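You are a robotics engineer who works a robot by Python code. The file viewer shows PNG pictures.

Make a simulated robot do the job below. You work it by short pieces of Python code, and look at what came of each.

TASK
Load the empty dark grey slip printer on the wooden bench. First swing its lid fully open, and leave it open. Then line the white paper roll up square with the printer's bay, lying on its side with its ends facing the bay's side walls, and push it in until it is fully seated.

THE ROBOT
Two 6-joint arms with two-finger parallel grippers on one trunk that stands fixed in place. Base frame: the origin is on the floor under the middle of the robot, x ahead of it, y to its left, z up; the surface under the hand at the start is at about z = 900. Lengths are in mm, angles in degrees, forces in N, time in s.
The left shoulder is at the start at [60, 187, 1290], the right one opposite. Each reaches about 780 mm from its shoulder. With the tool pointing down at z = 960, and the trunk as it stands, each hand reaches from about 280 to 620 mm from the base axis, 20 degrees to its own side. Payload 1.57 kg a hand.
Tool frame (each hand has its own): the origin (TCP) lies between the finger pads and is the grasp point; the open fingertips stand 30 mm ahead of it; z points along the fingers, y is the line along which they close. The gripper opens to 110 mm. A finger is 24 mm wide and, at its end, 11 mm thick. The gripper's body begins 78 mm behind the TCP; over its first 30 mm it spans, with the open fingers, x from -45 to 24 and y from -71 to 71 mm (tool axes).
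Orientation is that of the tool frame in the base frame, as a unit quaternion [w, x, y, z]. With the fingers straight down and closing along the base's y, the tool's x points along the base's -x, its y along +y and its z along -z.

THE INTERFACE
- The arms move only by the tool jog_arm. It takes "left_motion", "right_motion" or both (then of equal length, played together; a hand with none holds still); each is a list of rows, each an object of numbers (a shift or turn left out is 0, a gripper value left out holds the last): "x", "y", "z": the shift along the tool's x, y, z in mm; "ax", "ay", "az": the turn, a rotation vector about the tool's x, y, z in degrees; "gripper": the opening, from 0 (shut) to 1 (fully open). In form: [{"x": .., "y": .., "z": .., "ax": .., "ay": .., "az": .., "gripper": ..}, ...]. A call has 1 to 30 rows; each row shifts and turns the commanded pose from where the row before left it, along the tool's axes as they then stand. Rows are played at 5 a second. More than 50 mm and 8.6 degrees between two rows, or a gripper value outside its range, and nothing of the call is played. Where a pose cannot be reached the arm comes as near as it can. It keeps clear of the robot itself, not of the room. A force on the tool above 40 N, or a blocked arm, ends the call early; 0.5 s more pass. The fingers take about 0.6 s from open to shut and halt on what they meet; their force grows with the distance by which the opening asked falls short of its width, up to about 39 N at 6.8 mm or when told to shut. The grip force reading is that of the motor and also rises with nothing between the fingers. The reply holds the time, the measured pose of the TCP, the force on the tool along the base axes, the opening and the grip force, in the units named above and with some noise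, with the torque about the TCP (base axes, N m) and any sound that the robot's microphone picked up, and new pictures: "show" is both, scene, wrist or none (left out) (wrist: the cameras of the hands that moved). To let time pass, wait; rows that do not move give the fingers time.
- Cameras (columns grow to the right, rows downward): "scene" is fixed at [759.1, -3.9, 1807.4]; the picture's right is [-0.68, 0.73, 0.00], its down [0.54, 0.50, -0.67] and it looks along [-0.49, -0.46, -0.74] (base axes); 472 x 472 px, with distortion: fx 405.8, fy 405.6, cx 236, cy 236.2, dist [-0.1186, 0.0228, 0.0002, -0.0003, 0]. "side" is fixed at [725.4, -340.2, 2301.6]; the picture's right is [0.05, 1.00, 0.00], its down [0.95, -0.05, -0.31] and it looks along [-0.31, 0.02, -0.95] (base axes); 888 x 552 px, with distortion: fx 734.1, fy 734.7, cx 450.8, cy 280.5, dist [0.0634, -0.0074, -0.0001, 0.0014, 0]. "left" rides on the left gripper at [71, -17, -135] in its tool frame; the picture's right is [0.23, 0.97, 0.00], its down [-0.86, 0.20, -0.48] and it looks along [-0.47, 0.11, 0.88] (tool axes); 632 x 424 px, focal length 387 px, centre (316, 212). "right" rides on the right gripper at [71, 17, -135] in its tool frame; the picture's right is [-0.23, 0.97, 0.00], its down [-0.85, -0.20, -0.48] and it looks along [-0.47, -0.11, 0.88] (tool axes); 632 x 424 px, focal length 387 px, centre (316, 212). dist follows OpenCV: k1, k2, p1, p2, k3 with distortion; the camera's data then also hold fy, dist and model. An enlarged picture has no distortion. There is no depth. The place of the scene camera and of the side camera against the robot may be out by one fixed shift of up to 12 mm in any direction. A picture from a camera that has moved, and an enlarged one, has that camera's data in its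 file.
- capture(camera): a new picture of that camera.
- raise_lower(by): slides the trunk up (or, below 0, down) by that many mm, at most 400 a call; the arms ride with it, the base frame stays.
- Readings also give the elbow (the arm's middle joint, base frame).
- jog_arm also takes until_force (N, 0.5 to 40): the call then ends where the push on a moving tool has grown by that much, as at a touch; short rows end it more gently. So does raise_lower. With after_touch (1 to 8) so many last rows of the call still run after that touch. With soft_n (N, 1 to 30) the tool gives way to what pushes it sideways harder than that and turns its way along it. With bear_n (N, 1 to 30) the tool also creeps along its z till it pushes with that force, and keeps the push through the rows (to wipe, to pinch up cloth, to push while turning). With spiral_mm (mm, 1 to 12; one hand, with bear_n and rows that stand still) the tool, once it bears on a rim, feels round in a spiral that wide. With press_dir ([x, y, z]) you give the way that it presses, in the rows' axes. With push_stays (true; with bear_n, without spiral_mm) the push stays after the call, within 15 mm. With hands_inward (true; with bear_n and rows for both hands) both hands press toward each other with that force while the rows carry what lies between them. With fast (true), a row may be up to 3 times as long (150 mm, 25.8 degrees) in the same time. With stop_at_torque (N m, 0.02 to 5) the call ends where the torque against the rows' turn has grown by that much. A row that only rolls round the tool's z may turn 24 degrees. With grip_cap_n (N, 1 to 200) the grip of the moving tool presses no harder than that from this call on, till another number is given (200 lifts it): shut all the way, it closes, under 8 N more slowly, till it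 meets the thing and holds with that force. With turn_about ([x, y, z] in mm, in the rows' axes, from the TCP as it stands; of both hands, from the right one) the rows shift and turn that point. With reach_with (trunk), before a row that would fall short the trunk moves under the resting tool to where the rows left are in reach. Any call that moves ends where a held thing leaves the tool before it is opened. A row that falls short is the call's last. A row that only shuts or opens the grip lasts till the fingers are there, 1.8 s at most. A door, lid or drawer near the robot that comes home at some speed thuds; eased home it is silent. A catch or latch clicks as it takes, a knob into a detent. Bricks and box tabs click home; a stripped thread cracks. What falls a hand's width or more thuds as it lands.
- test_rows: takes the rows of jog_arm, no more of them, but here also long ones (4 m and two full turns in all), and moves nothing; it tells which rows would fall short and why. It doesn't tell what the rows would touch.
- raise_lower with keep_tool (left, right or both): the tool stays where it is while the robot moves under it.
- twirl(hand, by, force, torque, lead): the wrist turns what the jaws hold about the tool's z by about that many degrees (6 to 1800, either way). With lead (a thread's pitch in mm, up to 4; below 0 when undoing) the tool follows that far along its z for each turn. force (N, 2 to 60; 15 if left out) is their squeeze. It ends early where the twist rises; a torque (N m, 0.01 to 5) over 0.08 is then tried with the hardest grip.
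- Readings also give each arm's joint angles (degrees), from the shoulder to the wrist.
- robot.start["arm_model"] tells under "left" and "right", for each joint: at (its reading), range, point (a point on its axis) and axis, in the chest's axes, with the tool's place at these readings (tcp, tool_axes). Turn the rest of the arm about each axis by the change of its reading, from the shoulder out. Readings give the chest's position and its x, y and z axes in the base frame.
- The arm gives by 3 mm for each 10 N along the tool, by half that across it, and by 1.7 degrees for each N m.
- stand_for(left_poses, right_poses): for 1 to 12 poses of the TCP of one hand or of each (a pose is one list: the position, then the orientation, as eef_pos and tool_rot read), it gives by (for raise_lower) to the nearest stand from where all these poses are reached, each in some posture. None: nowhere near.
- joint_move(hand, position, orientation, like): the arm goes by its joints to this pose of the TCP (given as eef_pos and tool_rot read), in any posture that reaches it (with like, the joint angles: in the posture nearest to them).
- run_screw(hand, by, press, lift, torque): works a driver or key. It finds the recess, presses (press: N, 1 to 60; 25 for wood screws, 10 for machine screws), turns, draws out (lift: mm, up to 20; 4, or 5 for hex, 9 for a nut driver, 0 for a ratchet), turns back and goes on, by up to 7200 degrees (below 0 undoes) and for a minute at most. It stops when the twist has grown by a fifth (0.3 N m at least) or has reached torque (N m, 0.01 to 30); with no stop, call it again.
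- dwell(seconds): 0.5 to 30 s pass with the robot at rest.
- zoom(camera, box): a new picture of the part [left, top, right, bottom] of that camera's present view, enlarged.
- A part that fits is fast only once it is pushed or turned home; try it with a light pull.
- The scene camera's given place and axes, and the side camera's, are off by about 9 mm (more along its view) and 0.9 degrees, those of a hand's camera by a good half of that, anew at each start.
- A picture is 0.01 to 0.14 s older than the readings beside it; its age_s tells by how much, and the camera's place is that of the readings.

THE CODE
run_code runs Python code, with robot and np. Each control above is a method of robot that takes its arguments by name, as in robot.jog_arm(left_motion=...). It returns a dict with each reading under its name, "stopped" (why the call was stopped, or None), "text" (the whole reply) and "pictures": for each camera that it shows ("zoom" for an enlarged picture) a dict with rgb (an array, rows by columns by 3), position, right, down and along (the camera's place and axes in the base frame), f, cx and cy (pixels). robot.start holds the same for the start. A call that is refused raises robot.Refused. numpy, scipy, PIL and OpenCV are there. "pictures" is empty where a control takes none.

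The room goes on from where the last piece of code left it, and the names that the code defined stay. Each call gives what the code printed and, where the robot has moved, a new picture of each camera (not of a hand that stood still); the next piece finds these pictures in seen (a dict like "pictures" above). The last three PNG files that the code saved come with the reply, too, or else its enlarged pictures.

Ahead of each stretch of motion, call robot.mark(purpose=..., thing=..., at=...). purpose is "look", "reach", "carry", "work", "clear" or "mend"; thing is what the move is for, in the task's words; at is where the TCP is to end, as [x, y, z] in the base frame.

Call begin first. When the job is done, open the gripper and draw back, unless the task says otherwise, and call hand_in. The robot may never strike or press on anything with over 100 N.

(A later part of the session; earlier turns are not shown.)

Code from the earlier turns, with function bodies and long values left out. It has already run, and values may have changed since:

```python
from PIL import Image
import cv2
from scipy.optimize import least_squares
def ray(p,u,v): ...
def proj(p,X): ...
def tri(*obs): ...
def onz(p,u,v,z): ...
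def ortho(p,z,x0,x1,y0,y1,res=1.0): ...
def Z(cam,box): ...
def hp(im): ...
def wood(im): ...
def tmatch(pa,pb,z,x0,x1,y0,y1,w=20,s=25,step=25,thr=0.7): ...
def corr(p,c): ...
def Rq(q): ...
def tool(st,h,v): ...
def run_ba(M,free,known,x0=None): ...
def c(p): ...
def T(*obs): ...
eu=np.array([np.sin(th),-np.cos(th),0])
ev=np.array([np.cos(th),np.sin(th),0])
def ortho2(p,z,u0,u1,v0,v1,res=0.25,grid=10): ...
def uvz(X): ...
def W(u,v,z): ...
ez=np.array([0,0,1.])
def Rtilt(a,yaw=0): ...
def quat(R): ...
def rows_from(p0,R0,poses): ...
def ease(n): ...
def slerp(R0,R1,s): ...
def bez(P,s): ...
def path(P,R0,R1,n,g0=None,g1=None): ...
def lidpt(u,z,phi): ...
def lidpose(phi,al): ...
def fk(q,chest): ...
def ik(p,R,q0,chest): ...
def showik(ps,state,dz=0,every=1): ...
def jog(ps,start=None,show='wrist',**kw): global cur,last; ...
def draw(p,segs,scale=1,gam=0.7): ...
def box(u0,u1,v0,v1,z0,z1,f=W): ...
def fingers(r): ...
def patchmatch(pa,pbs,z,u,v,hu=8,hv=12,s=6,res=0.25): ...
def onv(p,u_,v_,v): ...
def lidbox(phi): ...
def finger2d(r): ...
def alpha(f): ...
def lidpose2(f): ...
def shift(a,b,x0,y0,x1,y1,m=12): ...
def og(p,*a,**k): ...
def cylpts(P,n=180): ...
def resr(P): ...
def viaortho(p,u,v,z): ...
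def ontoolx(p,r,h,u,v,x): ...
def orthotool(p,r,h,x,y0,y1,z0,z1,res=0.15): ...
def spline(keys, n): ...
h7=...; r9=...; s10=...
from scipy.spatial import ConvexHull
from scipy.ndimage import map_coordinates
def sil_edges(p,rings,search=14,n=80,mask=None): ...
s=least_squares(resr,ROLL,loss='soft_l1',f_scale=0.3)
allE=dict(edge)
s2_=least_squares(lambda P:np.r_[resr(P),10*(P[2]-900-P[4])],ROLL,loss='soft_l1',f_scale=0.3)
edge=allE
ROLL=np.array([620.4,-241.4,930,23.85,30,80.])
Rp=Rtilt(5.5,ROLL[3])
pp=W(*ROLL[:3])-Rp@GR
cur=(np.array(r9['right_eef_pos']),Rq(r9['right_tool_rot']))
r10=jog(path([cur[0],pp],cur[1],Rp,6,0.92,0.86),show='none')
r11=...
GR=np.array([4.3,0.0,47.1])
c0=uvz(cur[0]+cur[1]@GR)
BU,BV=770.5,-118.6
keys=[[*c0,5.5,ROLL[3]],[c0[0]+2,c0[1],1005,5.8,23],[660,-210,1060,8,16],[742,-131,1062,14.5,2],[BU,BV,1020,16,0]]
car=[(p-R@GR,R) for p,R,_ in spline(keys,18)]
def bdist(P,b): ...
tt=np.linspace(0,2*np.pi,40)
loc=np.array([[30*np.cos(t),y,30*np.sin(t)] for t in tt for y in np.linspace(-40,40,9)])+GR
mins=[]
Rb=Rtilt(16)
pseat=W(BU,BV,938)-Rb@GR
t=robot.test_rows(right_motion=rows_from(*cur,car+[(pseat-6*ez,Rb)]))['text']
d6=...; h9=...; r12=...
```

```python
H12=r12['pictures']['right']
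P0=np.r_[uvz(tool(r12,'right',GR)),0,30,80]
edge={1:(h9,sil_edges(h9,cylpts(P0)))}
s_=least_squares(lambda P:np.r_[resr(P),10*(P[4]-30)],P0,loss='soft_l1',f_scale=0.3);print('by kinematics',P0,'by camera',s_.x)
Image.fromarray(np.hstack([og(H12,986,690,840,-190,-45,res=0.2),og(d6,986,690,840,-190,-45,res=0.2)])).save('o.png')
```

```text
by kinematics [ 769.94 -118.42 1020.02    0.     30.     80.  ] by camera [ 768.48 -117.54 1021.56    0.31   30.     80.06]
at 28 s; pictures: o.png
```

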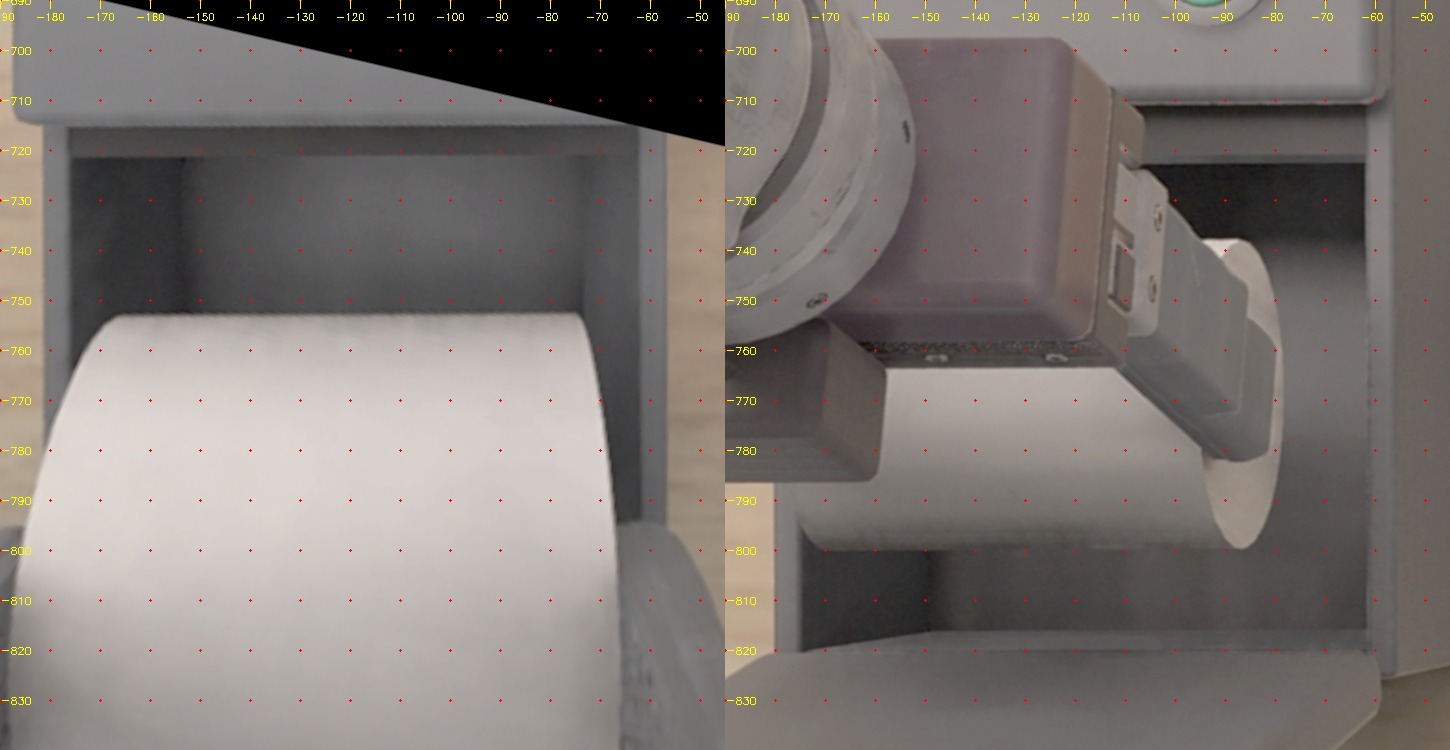

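```python
BU,BV=771.3,-119.5
pseat=W(BU,BV,938)-Rb@GR
robot.mark(purpose='work',thing='white paper roll',at=pseat.tolist())
zs_=list(np.arange(cur[0][2]-5,pseat[2]+8,-5));zs_+=list(np.arange(zs_[-1]-3,pseat[2]-8,-2))
ps=[]
for i,z in enumerate(zs_):
    w=min(1,(i+1)/4);p=cur[0]*(1-w)+pseat*w;p[2]=z;ps.append((p,Rb))
print(len(ps))
r13=jog(ps,until_force=8)
h10=Z('right',[130,30,510,285]);s13=Z('scene',[105,215,184,294]);d7=Z('side',[225,320,373,412])
```

```text
23
stopped stopped in row 23 (right hand): the force on the tool changed by as much as was asked; the commanded pose now lies on the row's line, as far along as the tool got | uvz [ 763.75 -120.42  981.9 ] err [ 1.3  -0.92  4.44] rot err [-0.12  0.02  0.09]
F uvz [-0.49 -0.07 -0.3 ] M [0.01 0.02 0.  ]
t: 33.2
right_eef_pos: [454.9, -625.2, 981.9]
right_tool_rot: [0.128, 0.378, 0.915, -0.054]
right_force: [-0.4, 0.3, -0.3]
right_moment: [0.02, 0.01, 0.0]
right_gripper_width: 79.5
right_finger_force: 22.8
right_joint angles: [48.3, 77.8, 0.0, 43.0, 1.3, 43.2, -4.2]
right_elbow: [251.3, -401.9, 1318.0]
right joints allow a turn about the tool's z of: [170.0, -160.0]
trunk travel left (down, up): [-818.0, 172.0]
chest position: [1.9, -1.8, 1288.5]
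stopped in row 23 (right hand): the force on the tool changed by as much as was asked; the commanded pose now lies on the row's line, as far along as the tool got
at 33 s; pictures: scene, right, side, 082_zoom.png, 083_zoom.png, 084_zoom.png
```

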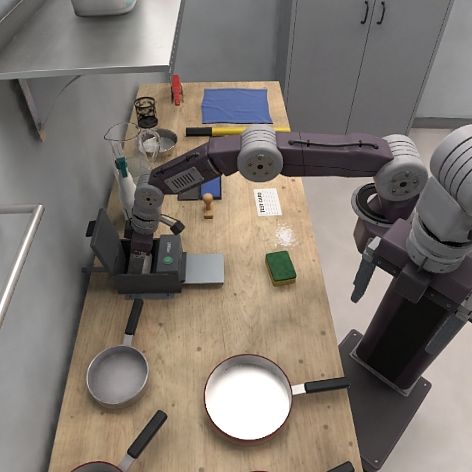

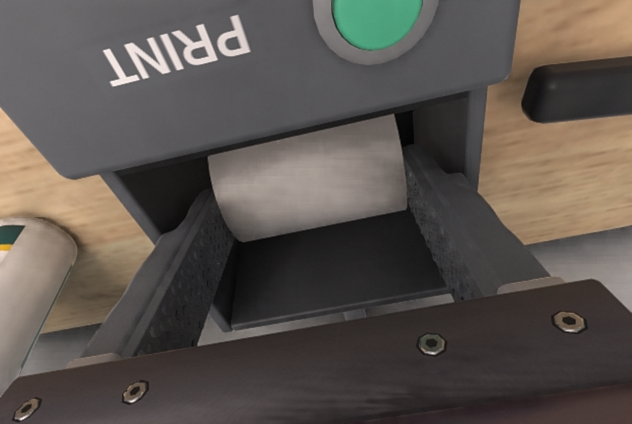

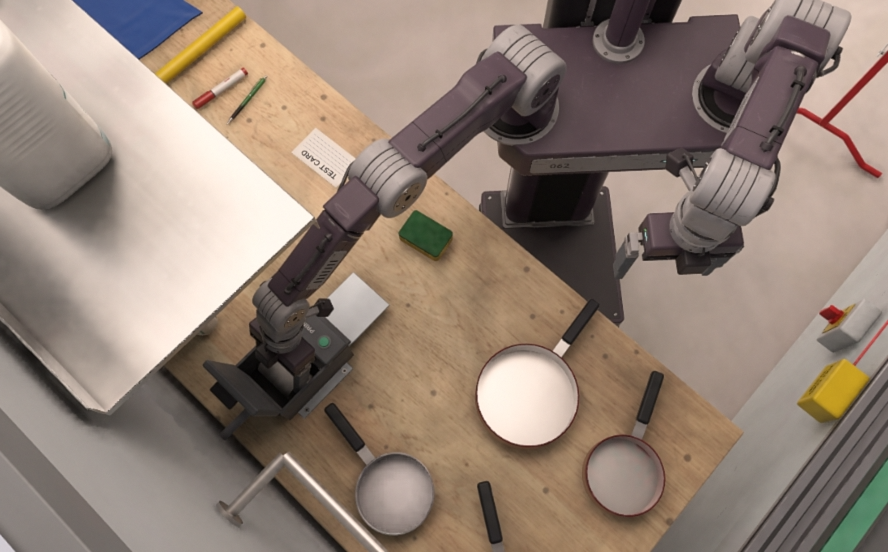

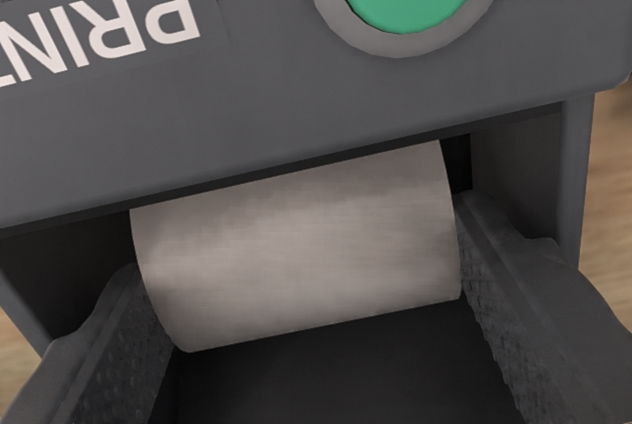

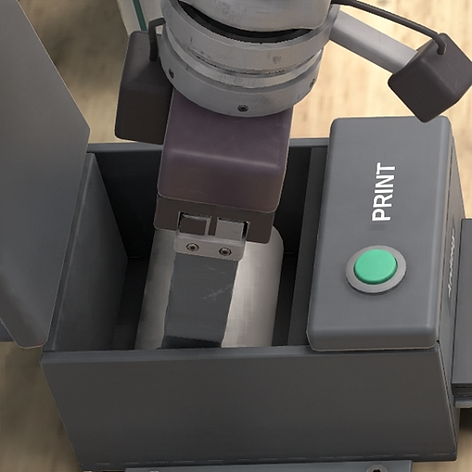

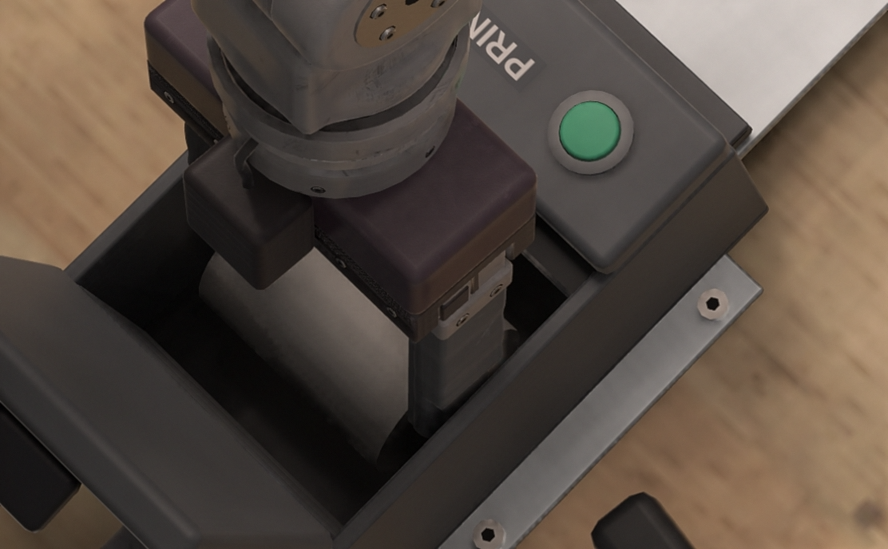

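```python
robot.mark(purpose='clear',thing='white paper roll',at=W(640,-130,1140).tolist())
r14=jog([(cur[0],cur[1],0.765)],grip_cap_n=8)
h11=Z('right',[130,30,510,285])
```

```text
stopped None | uvz [ 762.83 -120.35  981.  ] err [-0.92  0.07 -0.9 ] rot err [0.06 0.15 0.01]
F uvz [ 0.85 -0.42  1.8 ] M [-0.01  0.02  0.01]
t: 34.2
right_eef_pos: [454.3, -624.5, 981.0]
right_tool_rot: [0.127, 0.378, 0.915, -0.053]
right_force: [0.3, -0.9, 1.8]
right_mean force: [-0.05, -0.31, 1.41]
right_moment: [0.01, 0.02, 0.01]
right_gripper_width: 87.5
right_finger_force: 0.1
right_joint angles: [48.2, 77.6, 0.0, 43.3, 1.3, 43.2, -4.1]
right_elbow: [250.9, -401.7, 1318.8]
right joints allow a turn about the tool's z of: [170.0, -160.0]
trunk travel left (down, up): [-818.0, 172.0]
chest position: [2.2, -2.0, 1288.6]
at 34 s; pictures: scene, right, side, 087_zoom.png
```

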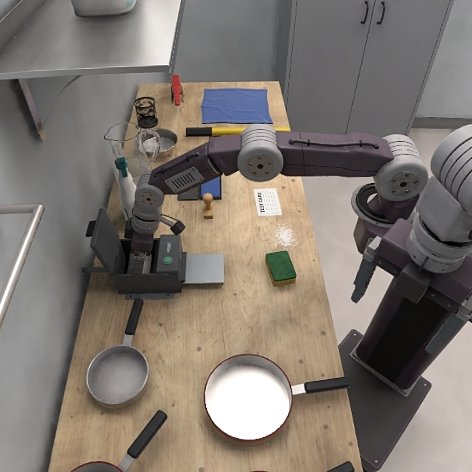

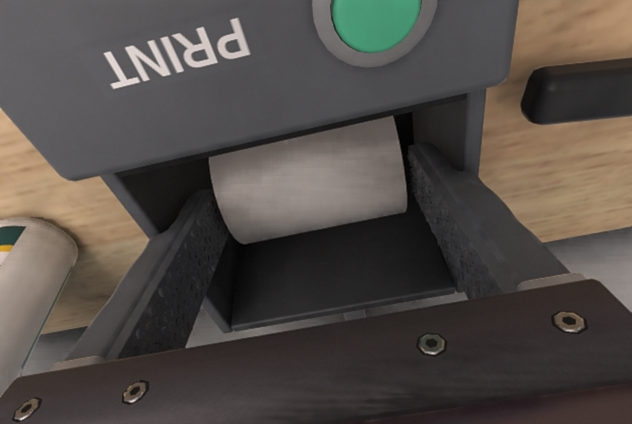

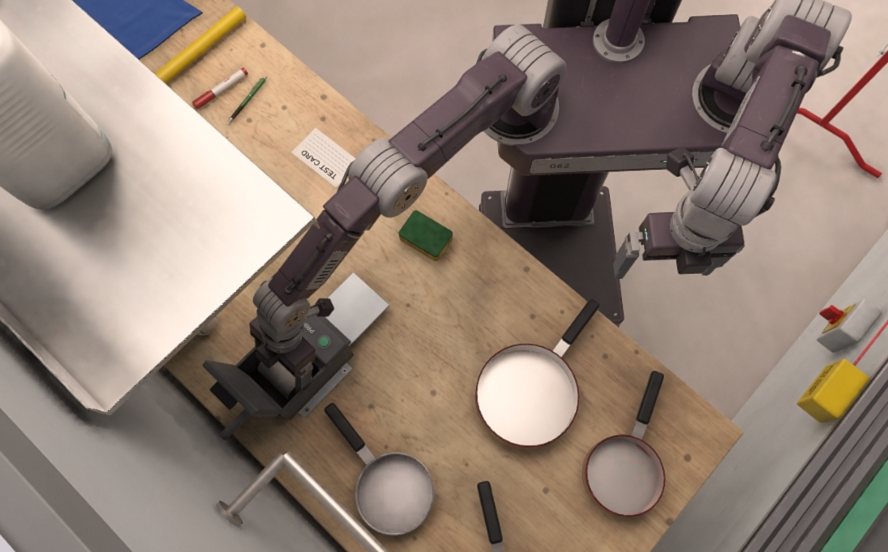

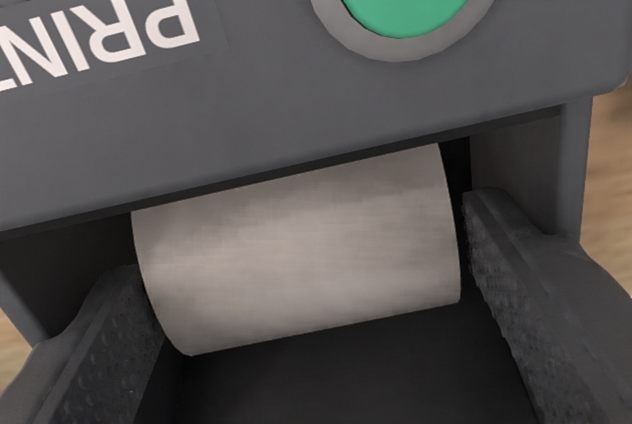

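```python
k0=uvz(cur[0])
out=spline([[*k0,16,0,0.8],[k0[0]-3,-119.8,k0[2]+22,16,0,0.8],[k0[0]-8,-119.7,k0[2]+55,16,0,0.8],[722,-121,1100,13,0,0.9],[640,-130,1140,6,0,1.0]],15)
out=[(p,R,(None if p[2]<1045 else g)) for p,R,g in out]
t=robot.test_rows(right_motion=rows_from(*cur,out))['text'];print(t)
if 'every row' in t:
    r15=jog(out)
    s14=Z('scene',[80,200,190,305]);d8=Z('side',[200,295,360,425]);h12=Z('right',[150,120,480,341])
    Pf=np.array([771,-119.5,936.5,0,30,80.])
    Image.fromarray(np.hstack([draw(s14,cylpts(Pf)+lidbox(100),1.5),draw(d8,cylpts(Pf)+lidbox(100),1.5)[100:808,150:1150]])).save('r.png')
    Image.fromarray(draw(d8,[],1,0.6)).save('s.png')
```

```text
every row is in reach
stopped None | uvz [ 637.74 -130.04 1139.8 ] err [-2.26 -0.04 -0.2 ] rot err [ 0.43 -0.15  0.06]
F uvz [ 0.35 -0.21 -0.3 ] M [-0.01 -0.   -0.01]
t: 37.8
right_eef_pos: [359.0, -542.9, 1139.8]
right_tool_rot: [0.051, 0.382, 0.923, -0.017]
right_force: [0.1, -0.4, -0.3]
right_moment: [-0.01, 0.01, -0.01]
right_gripper_width: 110.2
right_finger_force: 0.2
right_joint angles: [50.4, 39.1, 0.0, 83.7, 1.3, 51.1, -6.1]
right_elbow: [189.1, -346.0, 1489.5]
right joints allow a turn about the tool's z of: [170.0, -160.0]
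trunk travel left (down, up): [-818.0, 172.0]
chest position: [1.9, -1.8, 1288.6]
at 38 s; pictures: scene, right, side, r.png, s.png
```

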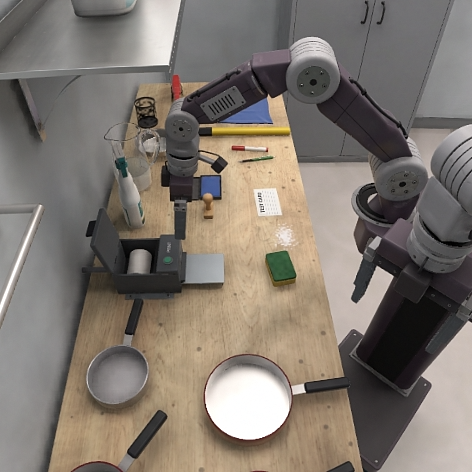

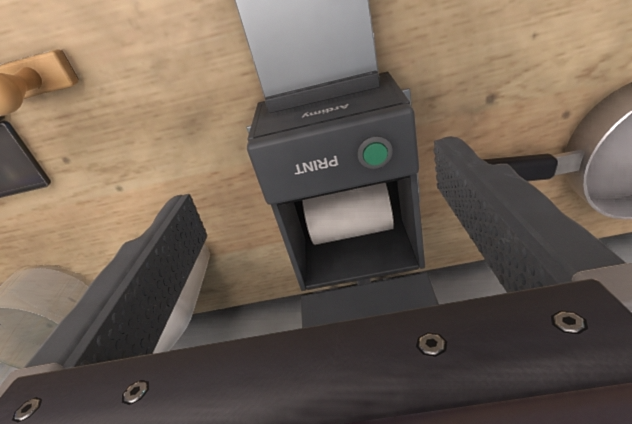

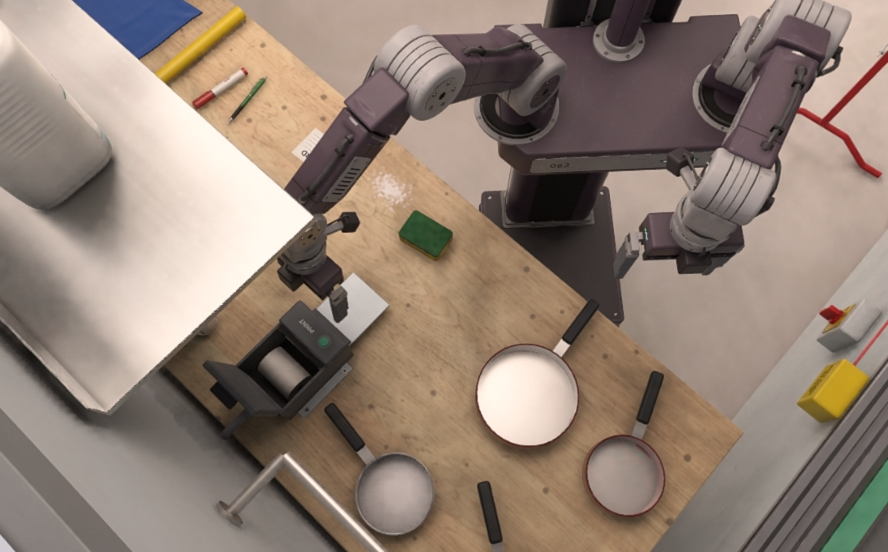

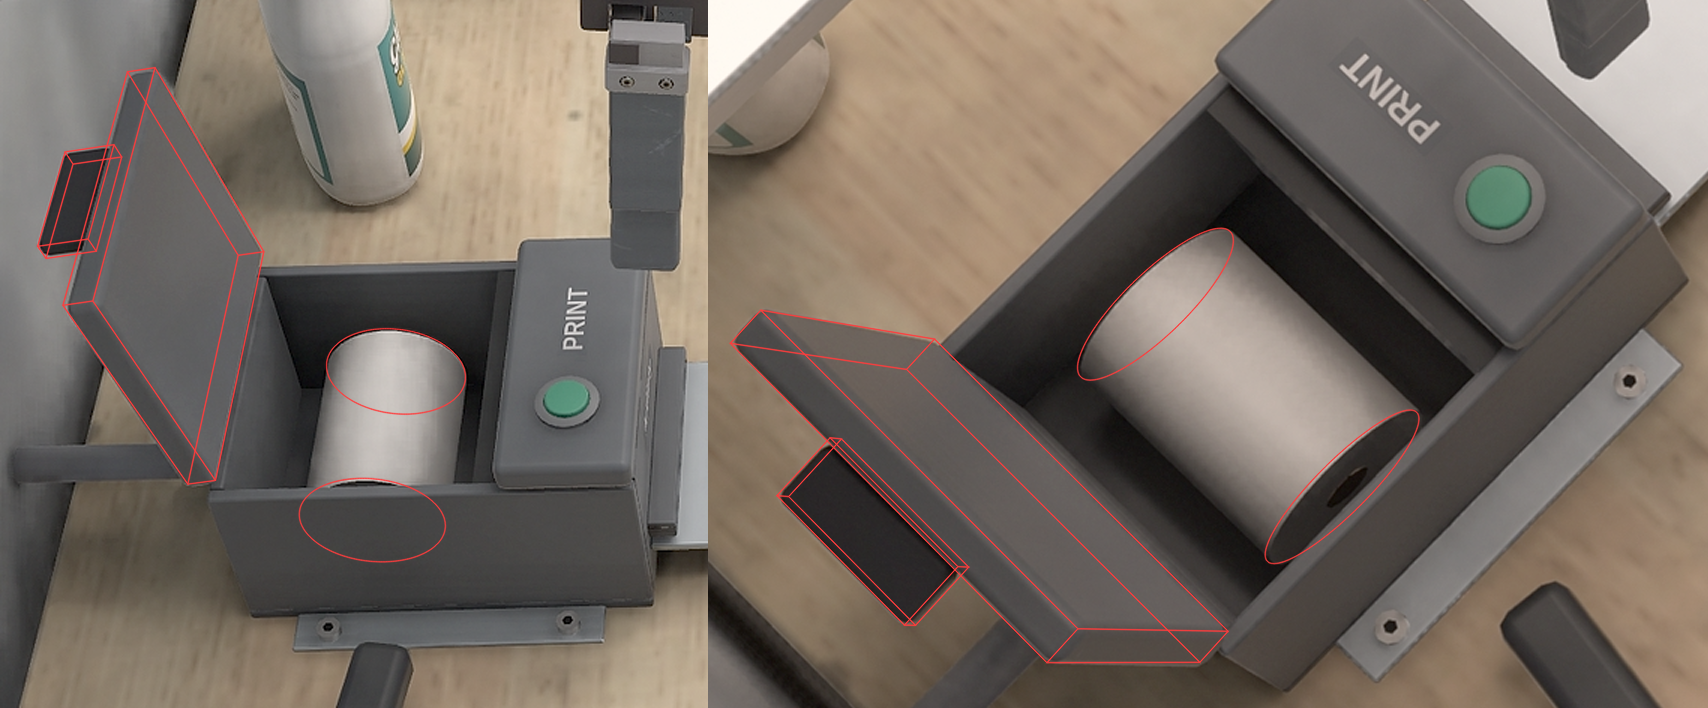

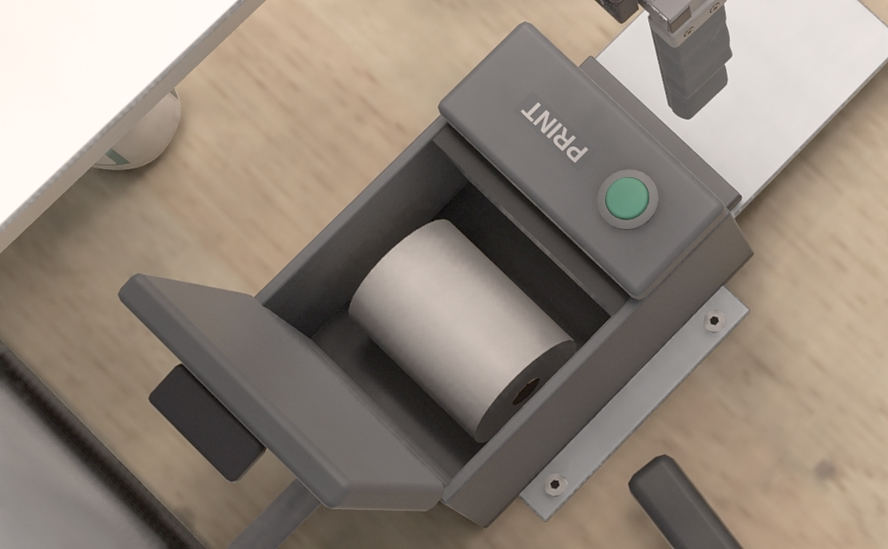

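Request:
hand_in()

```text
Handed in.
```

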